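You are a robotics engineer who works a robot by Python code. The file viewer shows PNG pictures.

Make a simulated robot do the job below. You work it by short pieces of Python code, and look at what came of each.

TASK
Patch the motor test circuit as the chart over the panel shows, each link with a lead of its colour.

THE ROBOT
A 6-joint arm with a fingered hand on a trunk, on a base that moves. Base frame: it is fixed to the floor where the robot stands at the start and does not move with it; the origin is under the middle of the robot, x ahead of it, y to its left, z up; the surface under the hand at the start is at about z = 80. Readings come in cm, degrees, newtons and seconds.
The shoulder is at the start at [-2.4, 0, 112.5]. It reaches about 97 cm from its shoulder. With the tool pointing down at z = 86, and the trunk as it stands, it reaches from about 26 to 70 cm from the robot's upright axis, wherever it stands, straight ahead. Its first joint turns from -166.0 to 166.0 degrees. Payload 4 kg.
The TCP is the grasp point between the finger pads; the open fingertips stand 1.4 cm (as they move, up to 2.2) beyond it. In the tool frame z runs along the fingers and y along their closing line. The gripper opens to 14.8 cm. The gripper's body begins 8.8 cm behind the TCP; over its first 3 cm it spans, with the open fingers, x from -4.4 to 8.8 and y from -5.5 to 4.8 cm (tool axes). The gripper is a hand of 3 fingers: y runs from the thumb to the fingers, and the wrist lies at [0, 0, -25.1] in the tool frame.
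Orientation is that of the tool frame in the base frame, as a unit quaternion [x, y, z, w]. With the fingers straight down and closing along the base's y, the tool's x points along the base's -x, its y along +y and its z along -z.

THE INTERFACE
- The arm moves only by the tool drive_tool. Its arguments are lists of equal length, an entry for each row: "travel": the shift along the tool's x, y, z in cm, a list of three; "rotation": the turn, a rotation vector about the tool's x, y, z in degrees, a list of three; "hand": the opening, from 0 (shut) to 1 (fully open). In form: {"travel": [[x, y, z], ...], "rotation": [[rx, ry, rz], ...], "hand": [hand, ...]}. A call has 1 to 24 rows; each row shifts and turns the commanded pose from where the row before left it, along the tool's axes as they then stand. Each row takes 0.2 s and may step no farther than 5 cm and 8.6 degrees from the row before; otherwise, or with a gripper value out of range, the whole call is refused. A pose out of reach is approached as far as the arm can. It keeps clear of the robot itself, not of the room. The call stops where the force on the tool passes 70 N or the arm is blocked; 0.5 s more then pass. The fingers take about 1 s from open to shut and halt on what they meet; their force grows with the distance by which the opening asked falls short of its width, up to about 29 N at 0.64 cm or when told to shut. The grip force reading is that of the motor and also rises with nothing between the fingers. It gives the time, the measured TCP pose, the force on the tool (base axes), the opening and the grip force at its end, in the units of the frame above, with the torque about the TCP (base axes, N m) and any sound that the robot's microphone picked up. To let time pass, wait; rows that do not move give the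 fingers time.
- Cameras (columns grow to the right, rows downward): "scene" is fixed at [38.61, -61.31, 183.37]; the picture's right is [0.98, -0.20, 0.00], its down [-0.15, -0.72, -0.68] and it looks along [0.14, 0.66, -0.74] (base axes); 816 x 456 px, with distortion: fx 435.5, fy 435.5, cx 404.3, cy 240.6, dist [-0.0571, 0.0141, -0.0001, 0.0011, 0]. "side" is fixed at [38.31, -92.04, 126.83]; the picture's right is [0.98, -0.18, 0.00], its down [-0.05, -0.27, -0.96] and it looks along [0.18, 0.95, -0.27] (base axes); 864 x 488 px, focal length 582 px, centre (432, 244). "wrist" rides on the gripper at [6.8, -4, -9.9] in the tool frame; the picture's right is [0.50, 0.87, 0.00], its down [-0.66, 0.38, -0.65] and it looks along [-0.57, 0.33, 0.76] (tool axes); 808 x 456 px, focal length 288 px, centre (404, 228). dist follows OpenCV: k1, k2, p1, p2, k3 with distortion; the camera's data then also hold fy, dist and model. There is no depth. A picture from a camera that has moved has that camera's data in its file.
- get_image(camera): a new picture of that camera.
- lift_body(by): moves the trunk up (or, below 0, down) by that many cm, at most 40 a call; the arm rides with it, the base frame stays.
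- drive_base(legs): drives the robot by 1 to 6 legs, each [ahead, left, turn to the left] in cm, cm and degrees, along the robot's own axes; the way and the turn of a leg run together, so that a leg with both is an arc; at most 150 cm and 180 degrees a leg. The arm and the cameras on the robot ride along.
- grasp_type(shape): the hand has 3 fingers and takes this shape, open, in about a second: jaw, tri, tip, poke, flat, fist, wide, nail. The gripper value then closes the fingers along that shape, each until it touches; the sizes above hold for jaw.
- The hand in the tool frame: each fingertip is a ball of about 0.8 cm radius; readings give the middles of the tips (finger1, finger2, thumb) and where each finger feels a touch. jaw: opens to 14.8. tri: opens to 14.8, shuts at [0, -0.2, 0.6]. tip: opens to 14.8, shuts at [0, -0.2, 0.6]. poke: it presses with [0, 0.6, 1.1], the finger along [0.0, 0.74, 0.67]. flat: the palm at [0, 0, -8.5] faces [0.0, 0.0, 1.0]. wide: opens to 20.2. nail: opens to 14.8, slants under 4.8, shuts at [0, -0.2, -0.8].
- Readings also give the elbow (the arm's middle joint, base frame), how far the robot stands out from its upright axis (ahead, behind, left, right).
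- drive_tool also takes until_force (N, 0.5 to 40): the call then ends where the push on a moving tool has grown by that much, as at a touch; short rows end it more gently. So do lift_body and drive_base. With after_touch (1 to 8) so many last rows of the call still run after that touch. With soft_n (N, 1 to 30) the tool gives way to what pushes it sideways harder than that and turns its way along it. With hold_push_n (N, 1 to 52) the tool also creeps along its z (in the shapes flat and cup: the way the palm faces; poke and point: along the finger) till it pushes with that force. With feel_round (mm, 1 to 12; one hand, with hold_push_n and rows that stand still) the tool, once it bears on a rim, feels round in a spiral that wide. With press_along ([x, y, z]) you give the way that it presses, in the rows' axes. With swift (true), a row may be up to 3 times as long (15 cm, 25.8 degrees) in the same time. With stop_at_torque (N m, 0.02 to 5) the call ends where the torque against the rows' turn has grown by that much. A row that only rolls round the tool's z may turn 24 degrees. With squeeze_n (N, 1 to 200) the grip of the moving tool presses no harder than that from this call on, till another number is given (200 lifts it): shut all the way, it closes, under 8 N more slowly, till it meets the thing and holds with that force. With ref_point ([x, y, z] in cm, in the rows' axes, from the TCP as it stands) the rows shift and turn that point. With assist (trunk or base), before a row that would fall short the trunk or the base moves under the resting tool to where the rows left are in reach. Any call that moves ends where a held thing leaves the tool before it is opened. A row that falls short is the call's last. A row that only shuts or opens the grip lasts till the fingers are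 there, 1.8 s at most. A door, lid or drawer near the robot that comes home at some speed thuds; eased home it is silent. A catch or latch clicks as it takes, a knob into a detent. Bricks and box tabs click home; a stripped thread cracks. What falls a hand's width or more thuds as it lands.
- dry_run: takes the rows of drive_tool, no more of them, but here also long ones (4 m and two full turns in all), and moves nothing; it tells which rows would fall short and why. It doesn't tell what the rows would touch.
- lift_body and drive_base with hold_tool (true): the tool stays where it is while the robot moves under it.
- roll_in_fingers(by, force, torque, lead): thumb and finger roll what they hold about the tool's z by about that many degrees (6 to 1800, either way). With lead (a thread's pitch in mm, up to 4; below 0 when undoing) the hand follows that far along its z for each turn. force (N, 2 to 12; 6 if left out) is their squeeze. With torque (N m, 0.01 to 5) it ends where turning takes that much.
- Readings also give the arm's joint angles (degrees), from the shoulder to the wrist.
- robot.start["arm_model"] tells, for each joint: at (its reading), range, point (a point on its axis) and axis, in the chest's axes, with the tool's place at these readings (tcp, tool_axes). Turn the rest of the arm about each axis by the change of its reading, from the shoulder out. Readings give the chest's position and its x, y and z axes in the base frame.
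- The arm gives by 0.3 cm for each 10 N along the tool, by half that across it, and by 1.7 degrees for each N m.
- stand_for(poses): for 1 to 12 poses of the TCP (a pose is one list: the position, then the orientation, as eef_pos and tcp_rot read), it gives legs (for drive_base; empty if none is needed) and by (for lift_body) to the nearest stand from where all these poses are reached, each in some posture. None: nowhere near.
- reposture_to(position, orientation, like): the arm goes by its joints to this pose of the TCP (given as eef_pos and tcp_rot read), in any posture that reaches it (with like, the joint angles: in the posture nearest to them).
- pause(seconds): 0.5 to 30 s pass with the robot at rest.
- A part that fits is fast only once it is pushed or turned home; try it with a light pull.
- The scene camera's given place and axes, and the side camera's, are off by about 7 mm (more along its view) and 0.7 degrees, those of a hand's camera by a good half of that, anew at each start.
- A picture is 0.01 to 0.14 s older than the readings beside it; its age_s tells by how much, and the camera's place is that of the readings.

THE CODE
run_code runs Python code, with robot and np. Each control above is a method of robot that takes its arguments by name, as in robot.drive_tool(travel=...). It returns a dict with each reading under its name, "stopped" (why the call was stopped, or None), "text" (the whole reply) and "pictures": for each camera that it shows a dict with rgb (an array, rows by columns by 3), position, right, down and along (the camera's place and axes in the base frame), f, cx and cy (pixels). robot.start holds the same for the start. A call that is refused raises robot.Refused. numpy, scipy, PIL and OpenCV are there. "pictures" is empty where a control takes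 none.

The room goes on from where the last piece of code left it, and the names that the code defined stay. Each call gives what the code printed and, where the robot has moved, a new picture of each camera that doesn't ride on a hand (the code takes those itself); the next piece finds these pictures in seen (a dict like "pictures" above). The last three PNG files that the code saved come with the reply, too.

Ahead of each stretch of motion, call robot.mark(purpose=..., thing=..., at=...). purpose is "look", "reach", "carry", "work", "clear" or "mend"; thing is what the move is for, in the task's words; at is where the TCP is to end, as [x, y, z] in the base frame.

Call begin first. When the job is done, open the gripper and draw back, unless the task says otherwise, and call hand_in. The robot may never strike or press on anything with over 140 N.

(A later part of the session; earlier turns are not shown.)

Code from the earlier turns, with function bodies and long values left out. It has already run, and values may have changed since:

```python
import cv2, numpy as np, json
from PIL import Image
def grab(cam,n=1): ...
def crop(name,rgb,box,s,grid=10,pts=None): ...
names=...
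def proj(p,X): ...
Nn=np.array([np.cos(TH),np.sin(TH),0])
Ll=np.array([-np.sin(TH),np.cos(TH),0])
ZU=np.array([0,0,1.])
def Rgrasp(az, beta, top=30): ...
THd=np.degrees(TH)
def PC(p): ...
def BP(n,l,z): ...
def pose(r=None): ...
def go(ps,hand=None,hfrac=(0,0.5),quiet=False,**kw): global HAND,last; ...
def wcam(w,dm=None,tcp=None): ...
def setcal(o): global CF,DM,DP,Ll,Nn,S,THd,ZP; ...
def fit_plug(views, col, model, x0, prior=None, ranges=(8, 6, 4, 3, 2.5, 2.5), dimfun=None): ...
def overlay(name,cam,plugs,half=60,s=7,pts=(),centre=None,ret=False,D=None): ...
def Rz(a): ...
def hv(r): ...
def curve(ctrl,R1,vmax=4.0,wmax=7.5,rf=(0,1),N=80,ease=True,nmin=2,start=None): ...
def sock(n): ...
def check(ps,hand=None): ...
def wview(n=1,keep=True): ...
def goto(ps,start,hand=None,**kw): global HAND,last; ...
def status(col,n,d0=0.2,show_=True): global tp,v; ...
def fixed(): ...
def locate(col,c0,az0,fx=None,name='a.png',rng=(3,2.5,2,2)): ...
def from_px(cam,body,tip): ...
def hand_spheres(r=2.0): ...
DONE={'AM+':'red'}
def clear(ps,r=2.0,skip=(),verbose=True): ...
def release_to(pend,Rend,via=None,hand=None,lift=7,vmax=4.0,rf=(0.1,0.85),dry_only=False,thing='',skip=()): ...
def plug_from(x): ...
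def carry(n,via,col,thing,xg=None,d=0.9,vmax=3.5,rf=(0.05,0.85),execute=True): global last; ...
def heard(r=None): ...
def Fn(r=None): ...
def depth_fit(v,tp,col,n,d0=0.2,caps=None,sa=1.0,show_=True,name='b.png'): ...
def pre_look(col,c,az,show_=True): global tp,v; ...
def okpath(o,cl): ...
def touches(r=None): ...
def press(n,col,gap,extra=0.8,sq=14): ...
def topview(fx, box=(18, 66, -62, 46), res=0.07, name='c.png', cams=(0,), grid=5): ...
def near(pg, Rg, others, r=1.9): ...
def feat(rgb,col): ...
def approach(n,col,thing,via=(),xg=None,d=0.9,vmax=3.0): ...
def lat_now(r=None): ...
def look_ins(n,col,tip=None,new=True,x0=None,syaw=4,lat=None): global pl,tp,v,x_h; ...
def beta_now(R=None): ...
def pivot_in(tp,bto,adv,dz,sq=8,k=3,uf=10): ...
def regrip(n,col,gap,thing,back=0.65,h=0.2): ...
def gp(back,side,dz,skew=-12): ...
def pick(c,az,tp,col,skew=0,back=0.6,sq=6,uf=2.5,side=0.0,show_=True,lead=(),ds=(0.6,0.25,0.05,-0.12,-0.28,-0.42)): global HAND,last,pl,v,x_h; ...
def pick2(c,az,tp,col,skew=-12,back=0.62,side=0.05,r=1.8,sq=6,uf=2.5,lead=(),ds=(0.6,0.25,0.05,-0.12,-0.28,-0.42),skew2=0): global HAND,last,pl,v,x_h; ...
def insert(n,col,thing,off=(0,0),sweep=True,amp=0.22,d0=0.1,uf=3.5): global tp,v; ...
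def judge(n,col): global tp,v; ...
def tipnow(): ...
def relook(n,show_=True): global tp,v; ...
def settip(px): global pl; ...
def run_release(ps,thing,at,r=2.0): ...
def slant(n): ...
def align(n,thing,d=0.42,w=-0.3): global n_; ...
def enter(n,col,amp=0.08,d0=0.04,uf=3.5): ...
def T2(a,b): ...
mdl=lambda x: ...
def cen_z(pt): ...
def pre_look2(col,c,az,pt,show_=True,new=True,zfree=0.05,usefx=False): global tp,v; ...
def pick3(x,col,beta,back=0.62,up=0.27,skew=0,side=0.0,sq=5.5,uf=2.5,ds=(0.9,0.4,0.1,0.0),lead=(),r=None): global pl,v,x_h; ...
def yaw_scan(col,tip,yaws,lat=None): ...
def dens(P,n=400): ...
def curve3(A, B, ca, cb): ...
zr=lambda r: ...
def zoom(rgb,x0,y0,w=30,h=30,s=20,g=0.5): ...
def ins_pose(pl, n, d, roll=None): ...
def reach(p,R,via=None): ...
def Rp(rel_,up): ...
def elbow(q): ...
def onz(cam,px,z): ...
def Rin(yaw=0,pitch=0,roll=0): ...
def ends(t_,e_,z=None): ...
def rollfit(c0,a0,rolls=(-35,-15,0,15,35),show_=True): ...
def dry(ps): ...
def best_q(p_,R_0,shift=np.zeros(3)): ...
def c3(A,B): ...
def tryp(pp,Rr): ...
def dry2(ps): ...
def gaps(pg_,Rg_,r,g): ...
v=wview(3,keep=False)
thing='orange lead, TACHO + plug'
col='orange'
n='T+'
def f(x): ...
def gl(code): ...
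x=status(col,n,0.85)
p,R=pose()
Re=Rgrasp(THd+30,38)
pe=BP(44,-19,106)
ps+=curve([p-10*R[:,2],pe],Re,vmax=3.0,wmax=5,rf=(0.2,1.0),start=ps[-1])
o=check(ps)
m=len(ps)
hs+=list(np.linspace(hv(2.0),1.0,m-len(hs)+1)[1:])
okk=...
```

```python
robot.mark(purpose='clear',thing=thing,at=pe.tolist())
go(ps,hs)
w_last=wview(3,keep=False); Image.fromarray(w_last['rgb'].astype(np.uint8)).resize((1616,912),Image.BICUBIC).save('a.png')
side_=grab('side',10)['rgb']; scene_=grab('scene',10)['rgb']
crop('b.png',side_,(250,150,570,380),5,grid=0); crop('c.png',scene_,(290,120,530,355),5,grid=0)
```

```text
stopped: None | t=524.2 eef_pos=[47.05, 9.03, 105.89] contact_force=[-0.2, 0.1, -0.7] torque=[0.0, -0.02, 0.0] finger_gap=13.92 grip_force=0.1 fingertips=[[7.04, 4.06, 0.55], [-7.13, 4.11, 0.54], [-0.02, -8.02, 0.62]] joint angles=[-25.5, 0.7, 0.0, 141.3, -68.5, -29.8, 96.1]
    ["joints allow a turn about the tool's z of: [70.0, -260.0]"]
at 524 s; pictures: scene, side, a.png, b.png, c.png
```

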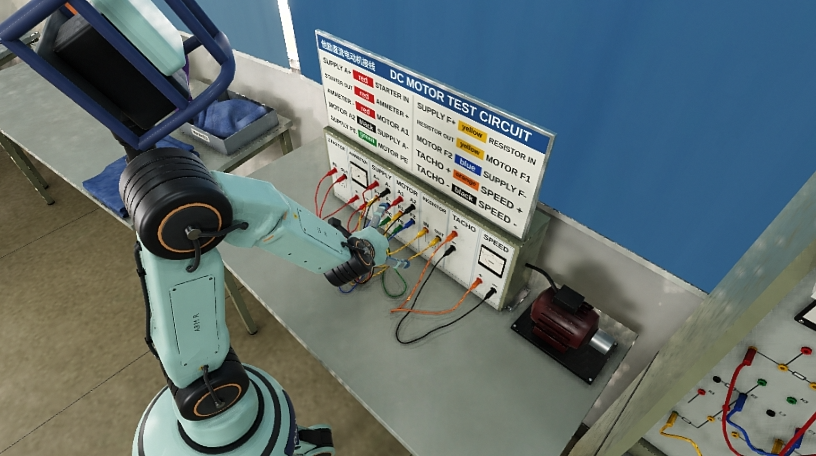

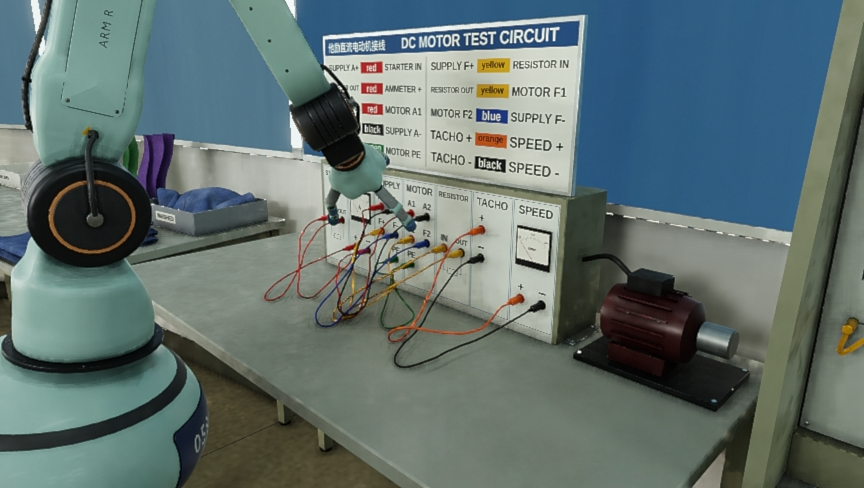

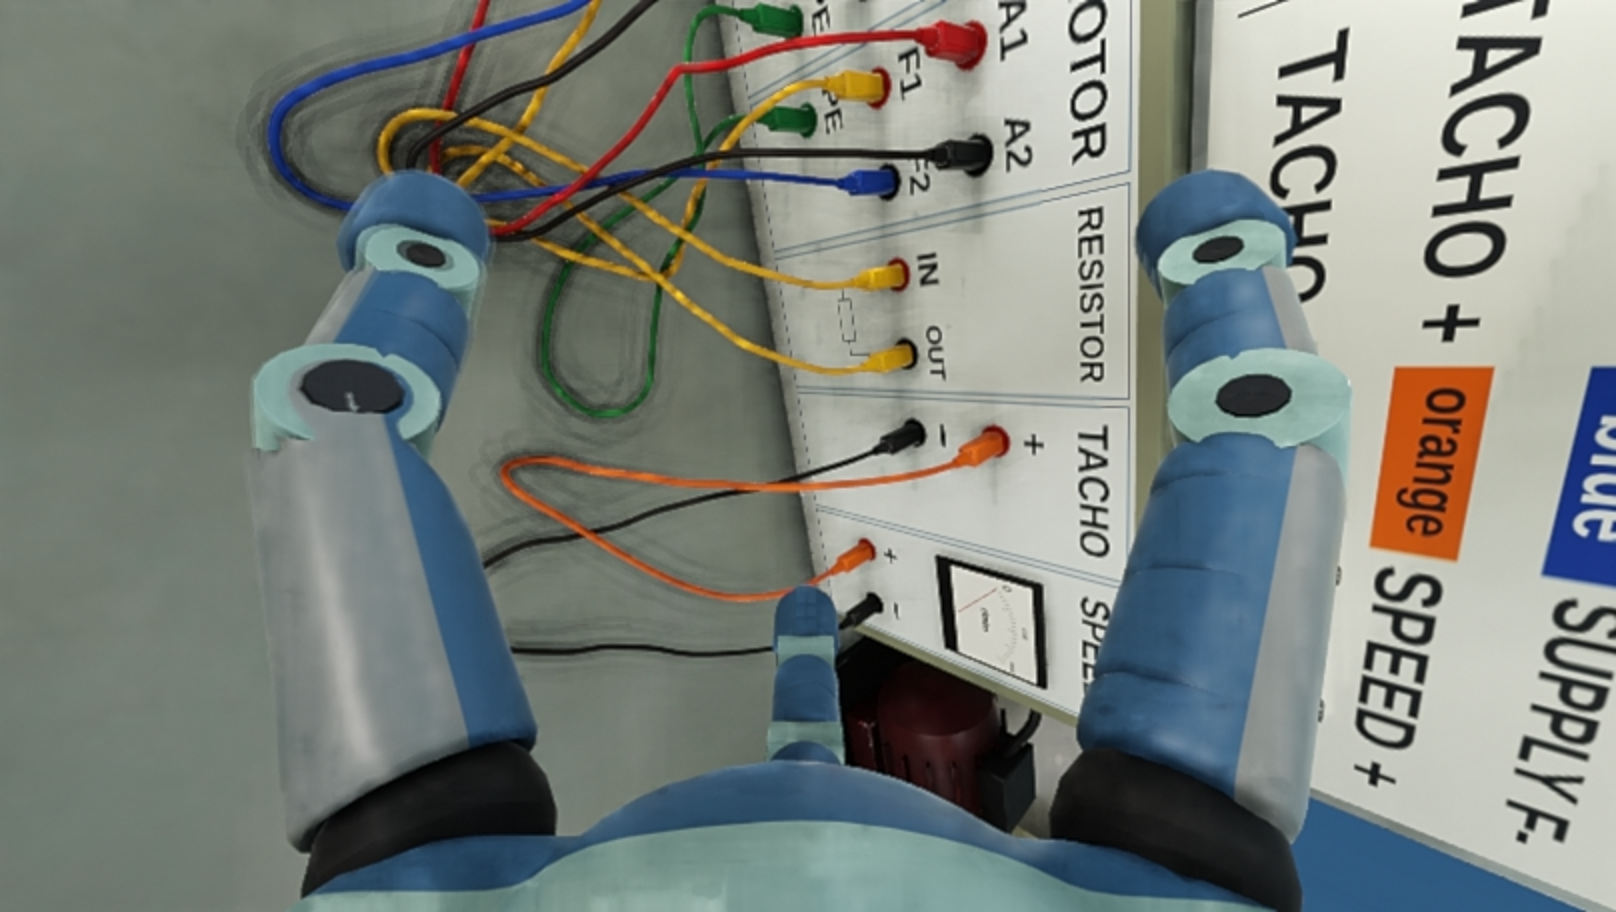

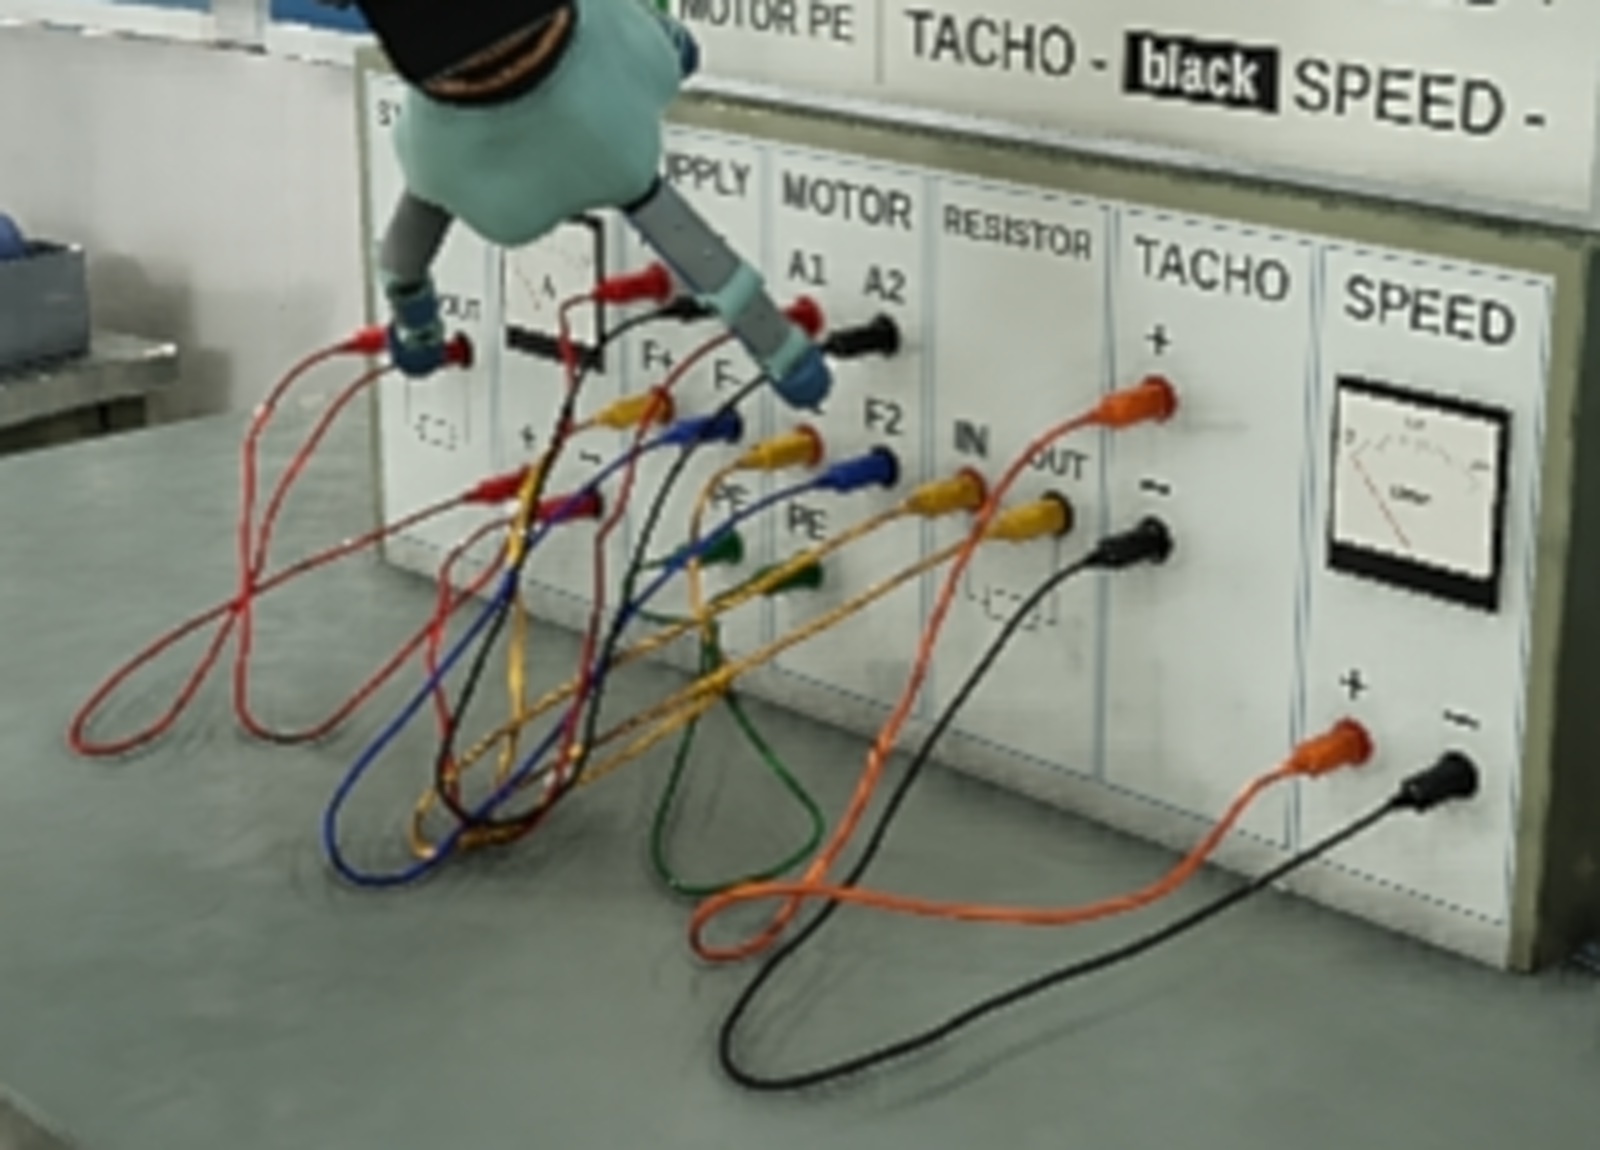

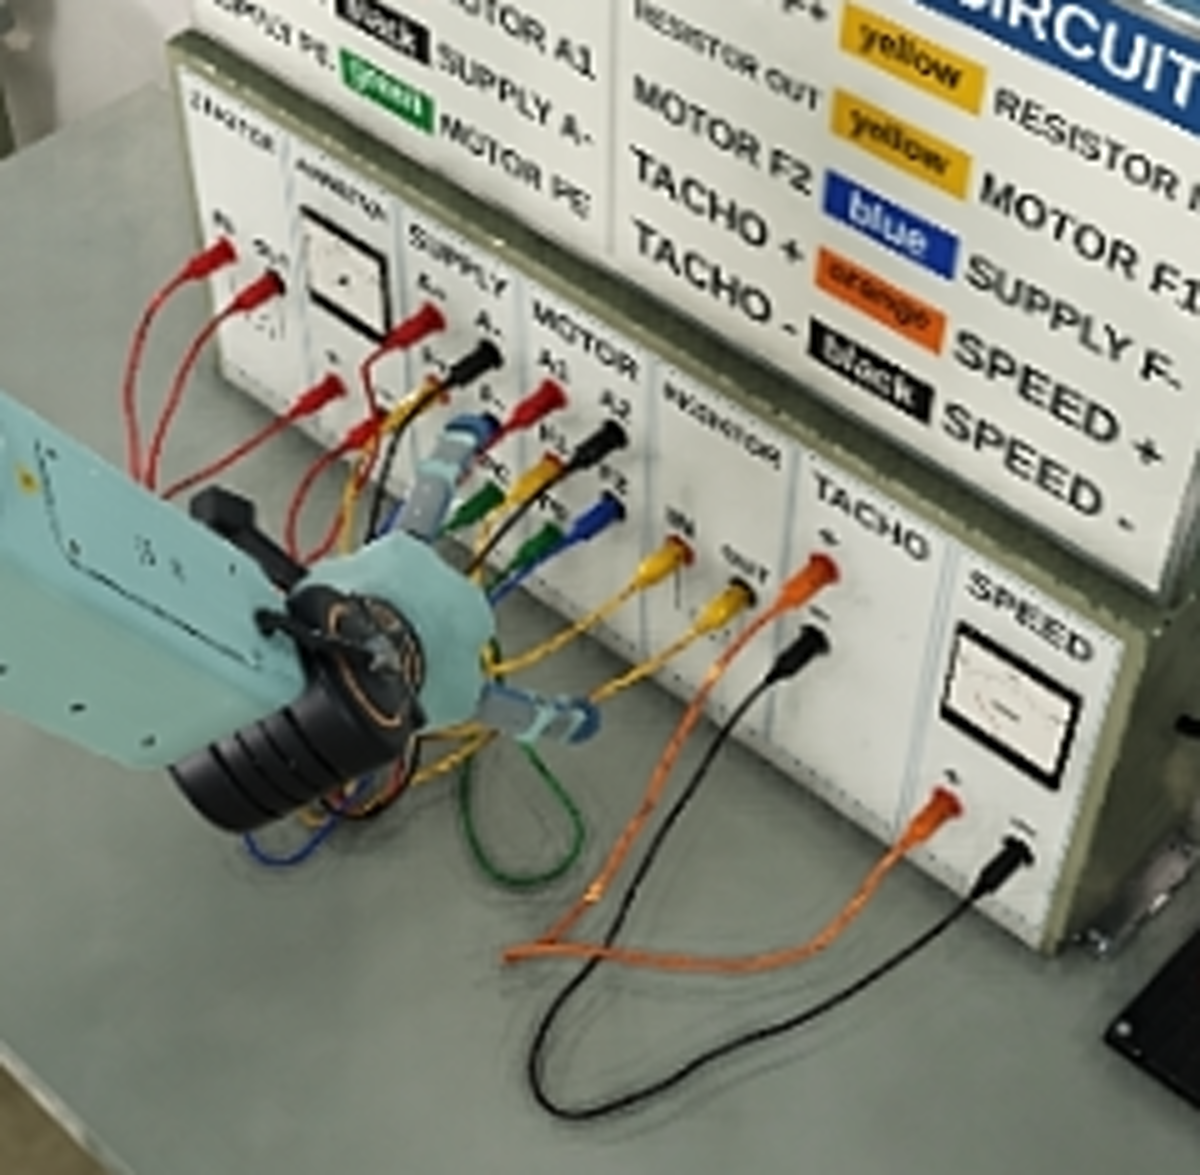

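```python
v=w_last; v['sock']={}; tp=pose(); wc=wcam(v)
q0=dict(CF['scene']); q0['rgb']=scene_; q1=dict(CF['side']); q1['rgb']=side_
tiles=[];tw=[]
for nm in names:
    cl_=DONE[nm]
    mk=lambda x:(sock(nm)+x[1]*Ll+x[2]*ZU-Rin(0,0,0)[:,0]*(x[0]+1.4),Rin(0,0,0))
    out=[]
    for lab,cams in (('fixed',[(q0,None),(q1,None)]),('wrist',[(wc,None)])):
        u=proj(wc,sock(nm)-2*Nn)[0]
        if lab=='wrist' and not(5<u[0]<800 and 12<u[1]<440): continue
        try:
            x_,info=fit_plug(cams,cl_,mk,np.array([0.2,0,0]),ranges=(2.5,2,1.5,1.5),prior=lambda x:x[1:]/0.15)
            out.append(f"{lab} gap {x_[0]:.2f} ({info['inl']}/{info['of']})")
        except Exception as e: out.append(lab+' n/a')
    print(nm,cl_,out)
    home=mk([0.15,0,0])
    for q,L_,hf,sc in ((q0,tiles,10,8),(q1,tiles,13,6)):
        a_=cv2.resize(overlay('',q,[home],half=hf,s=sc*2,ret=True),(200,200),interpolation=cv2.INTER_AREA); cv2.rectangle(a_,(0,0),(70,16),(0,0,0),-1); cv2.putText(a_,nm,(2,13),0,0.5,(255,255,255),1); L_.append(a_)
    u=proj(wc,sock(nm)-2*Nn)[0]
    if 5<u[0]<800 and 22<u[1]<440:
        a_=cv2.resize(overlay('',wc,[home],half=22,s=8,ret=True),(320,320),interpolation=cv2.INTER_AREA); cv2.rectangle(a_,(0,0),(90,16),(0,0,0),-1); cv2.putText(a_,nm,(2,13),0,0.5,(255,255,255),1); tw.append(a_)
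Image.fromarray(np.vstack([np.hstack(tiles[i:i+8]) for i in range(0,40,8)])).save('a.png')
while len(tw)%4: tw.append(np.zeros_like(tw[0]))
Image.fromarray(np.vstack([np.hstack(tw[i:i+4]) for i in range(0,len(tw),4)])).save('b.png')
```

```text
ST_IN red ['fixed gap -0.16 (23/34)']
ST_OUT red ['fixed gap -0.28 (20/32)']
AM+ red ['fixed gap -0.06 (25/32)']
AM- red ['fixed gap 0.88 (15/32)']
A+ red ['fixed gap -0.25 (34/35)']
A- black ['fixed gap -0.35 (23/35)']
F+ yellow ['fixed gap -0.53 (28/32)']
F- blue ['fixed gap -0.22 (18/32)']
SPE green ['fixed gap 0.08 (20/32)']
A1 red ['fixed gap -0.27 (21/35)', 'wrist gap -1.22 (34/45)']
A2 black ['fixed gap -0.48 (35/36)', 'wrist gap -3.74 (36/40)']
F1 yellow ['fixed gap -0.34 (30/32)', 'wrist gap -2.76 (34/39)']
F2 blue ['fixed gap -0.06 (34/35)', 'wrist gap 0.00 (37/41)']
MPE green ['fixed gap -0.27 (16/31)', 'wrist gap -0.33 (28/39)']
R_IN yellow ['fixed gap -0.46 (33/33)', 'wrist gap -0.04 (25/38)']
R_OUT yellow ['fixed gap -0.32 (34/35)', 'wrist gap -0.01 (29/35)']
T+ orange ['fixed gap -0.26 (35/36)', 'wrist gap 0.10 (27/36)']
T- black ['fixed gap -0.15 (36/38)', 'wrist gap -0.15 (28/35)']
SP+ orange ['fixed gap -0.35 (37/37)', 'wrist gap -0.12 (29/32)']
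SP- black ['fixed gap -0.54 (36/38)', 'wrist gap -0.39 (28/30)']
at 524 s; pictures: a.png, b.png
```

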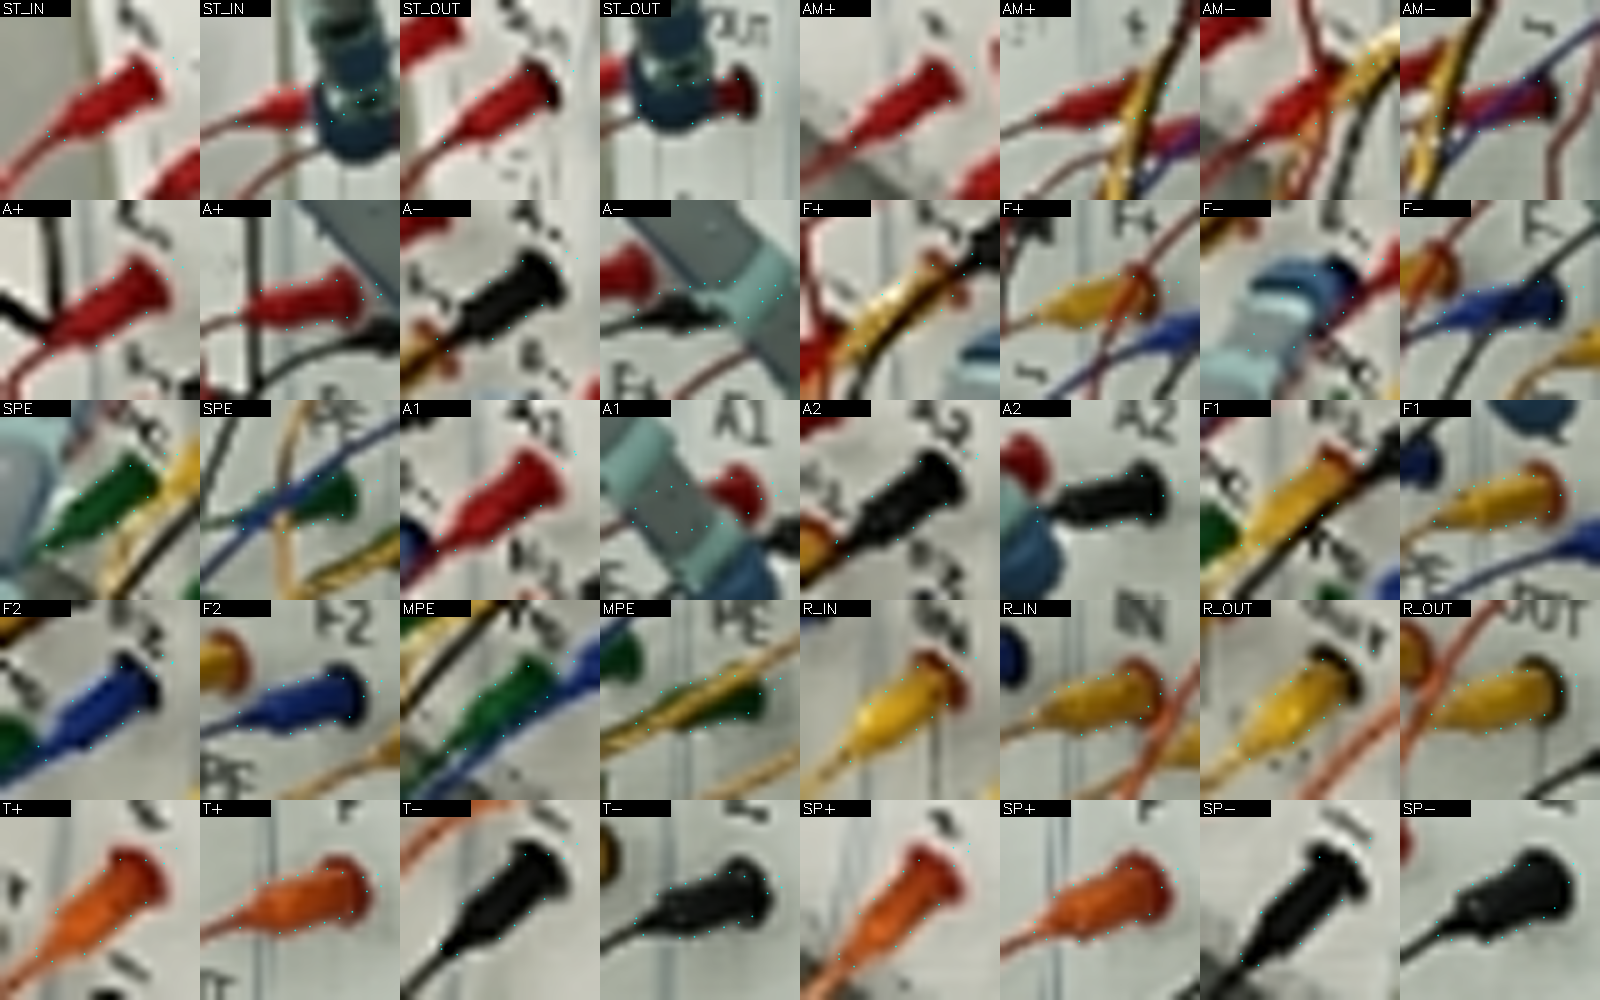

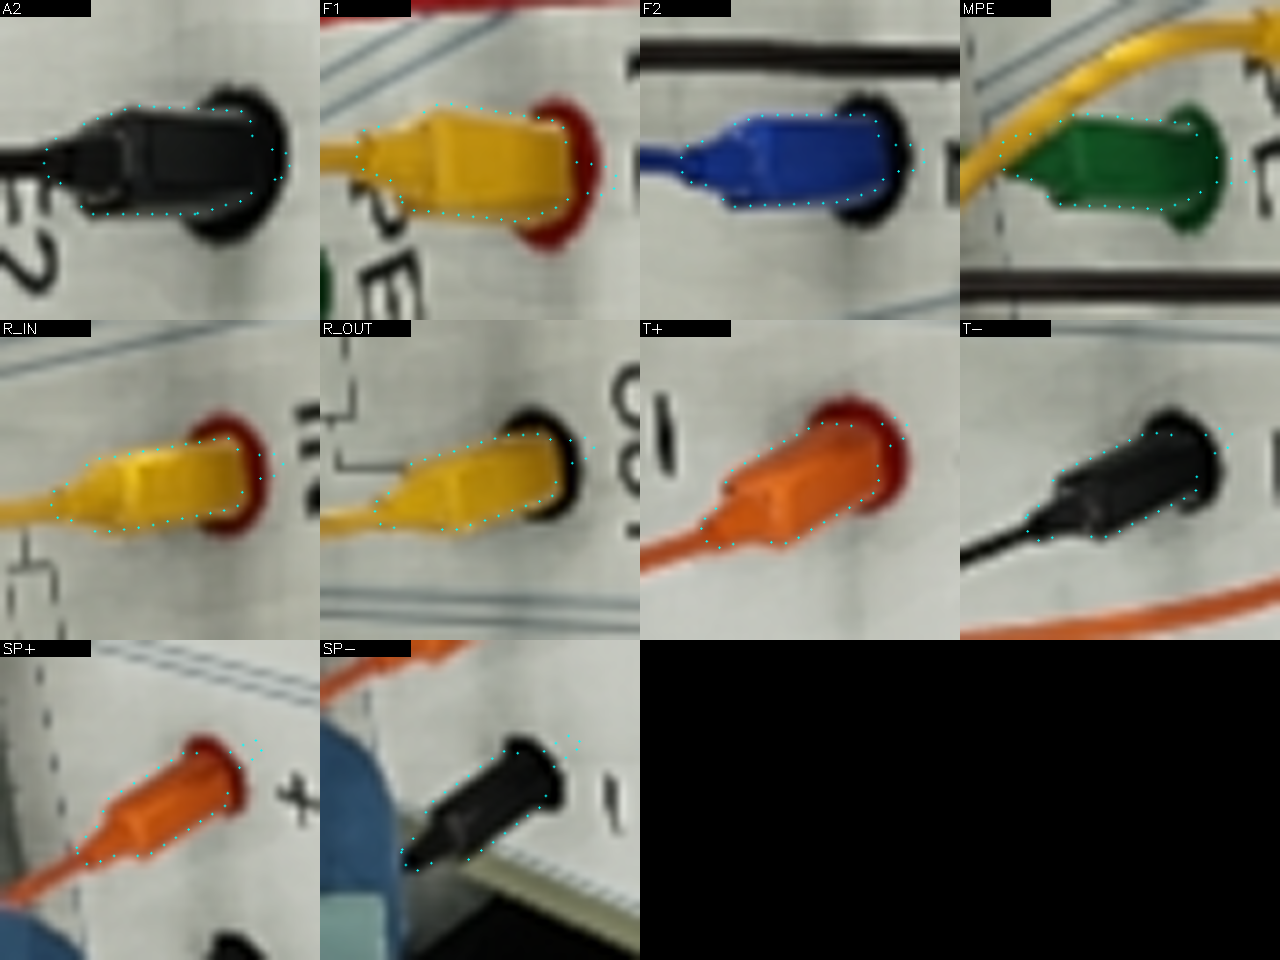

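```python
rowsI=[]
for q in (q0,q1):
    ims=[]
    for nm in ('AM+','AM-'):
        cen=proj(q,sock(nm)-2*Nn)[0]; hf=14; x0,y0=int(cen[0])-hf,int(cen[1])-10; sc=24
        b=cv2.resize(q['rgb'][y0:y0+20,x0:x0+2*hf].astype(np.uint8),None,fx=sc,fy=sc,interpolation=cv2.INTER_CUBIC).copy()
        for dd,cc in ((0,(255,0,255)),(0.15+2.8,(0,255,255)),(0.15+3.85,(255,255,255))):
            w=proj(q,sock(nm)-dd*Nn)[0]; cv2.circle(b,(int((w[0]-x0)*sc),int((w[1]-y0)*sc)),4,cc,-1)
        cv2.putText(b,nm,(4,22),0,0.8,(0,0,255),2); ims.append(b)
    rowsI.append(np.hstack(ims))
Image.fromarray(np.vstack(rowsI)).save('a.png')
crop('b.png',robot.start['pictures']['side']['rgb'],(315,10,595,200),5,grid=0)
```

```text
at 524 s; pictures: a.png, b.png
```

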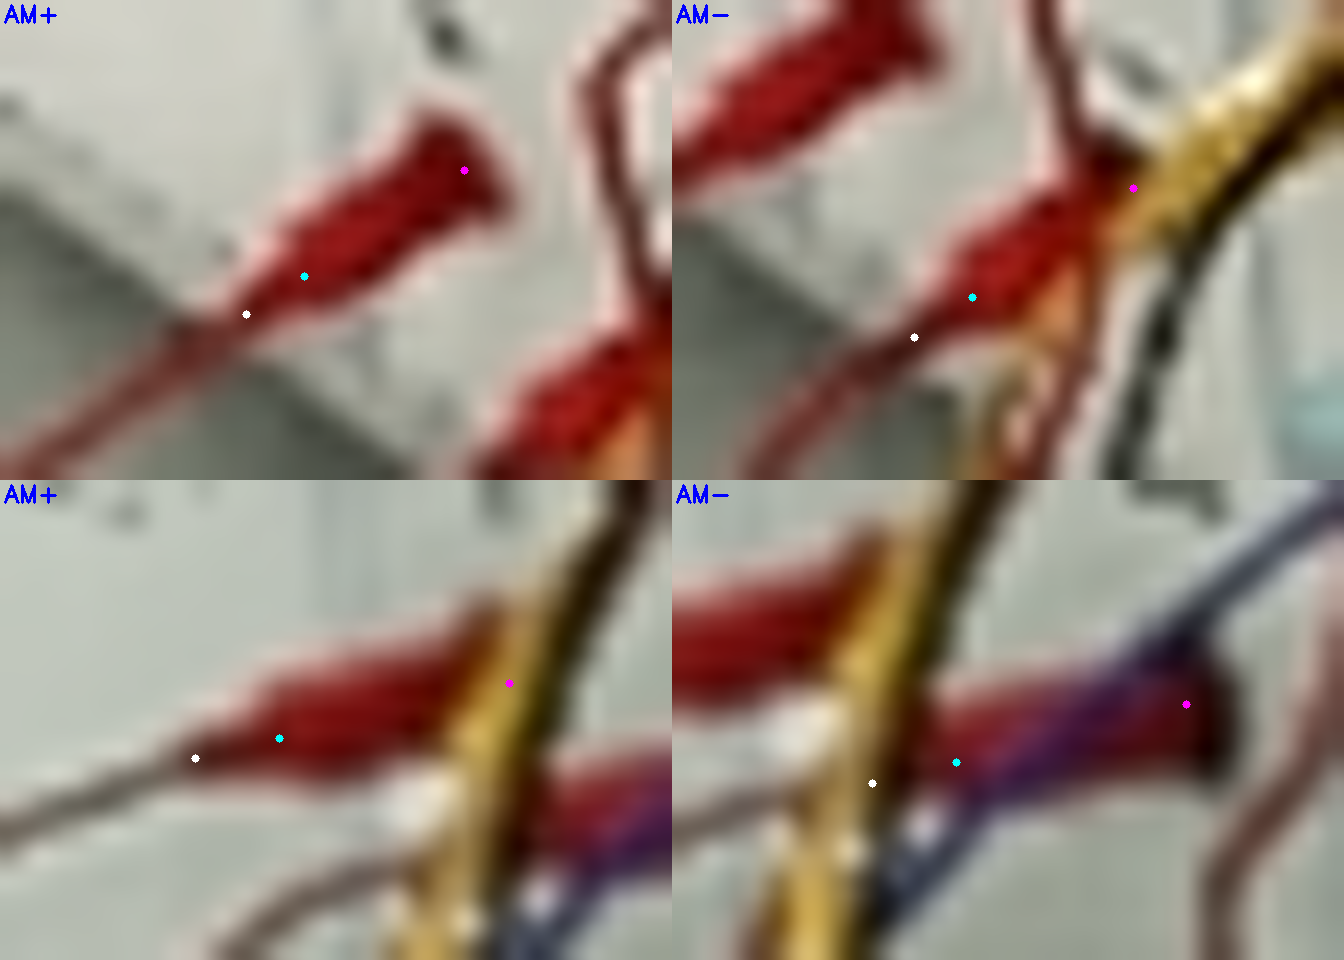

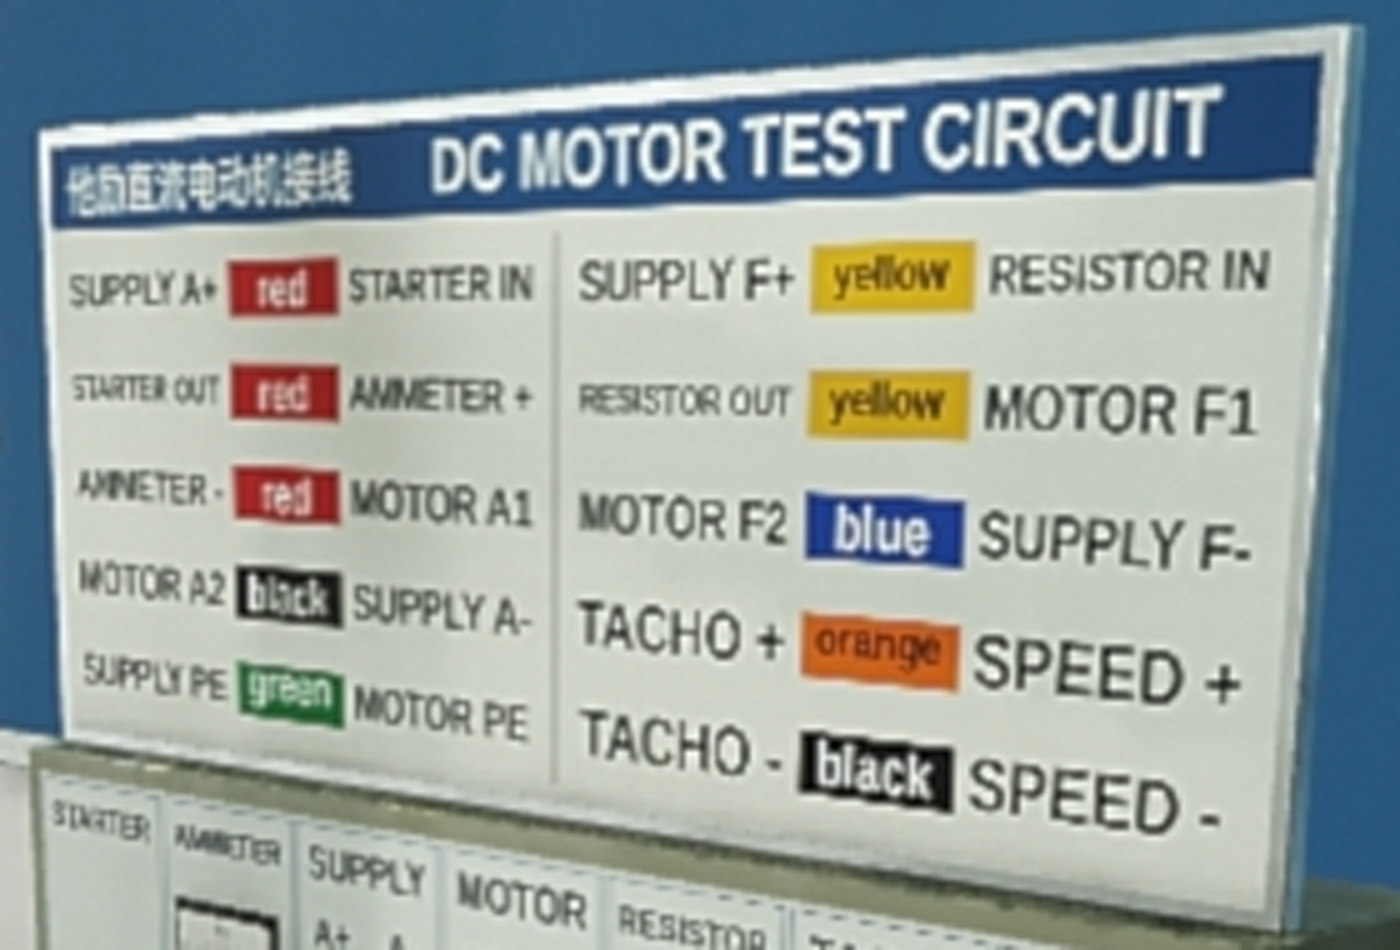

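Request:
hand_in()

```text
Handed in.
```

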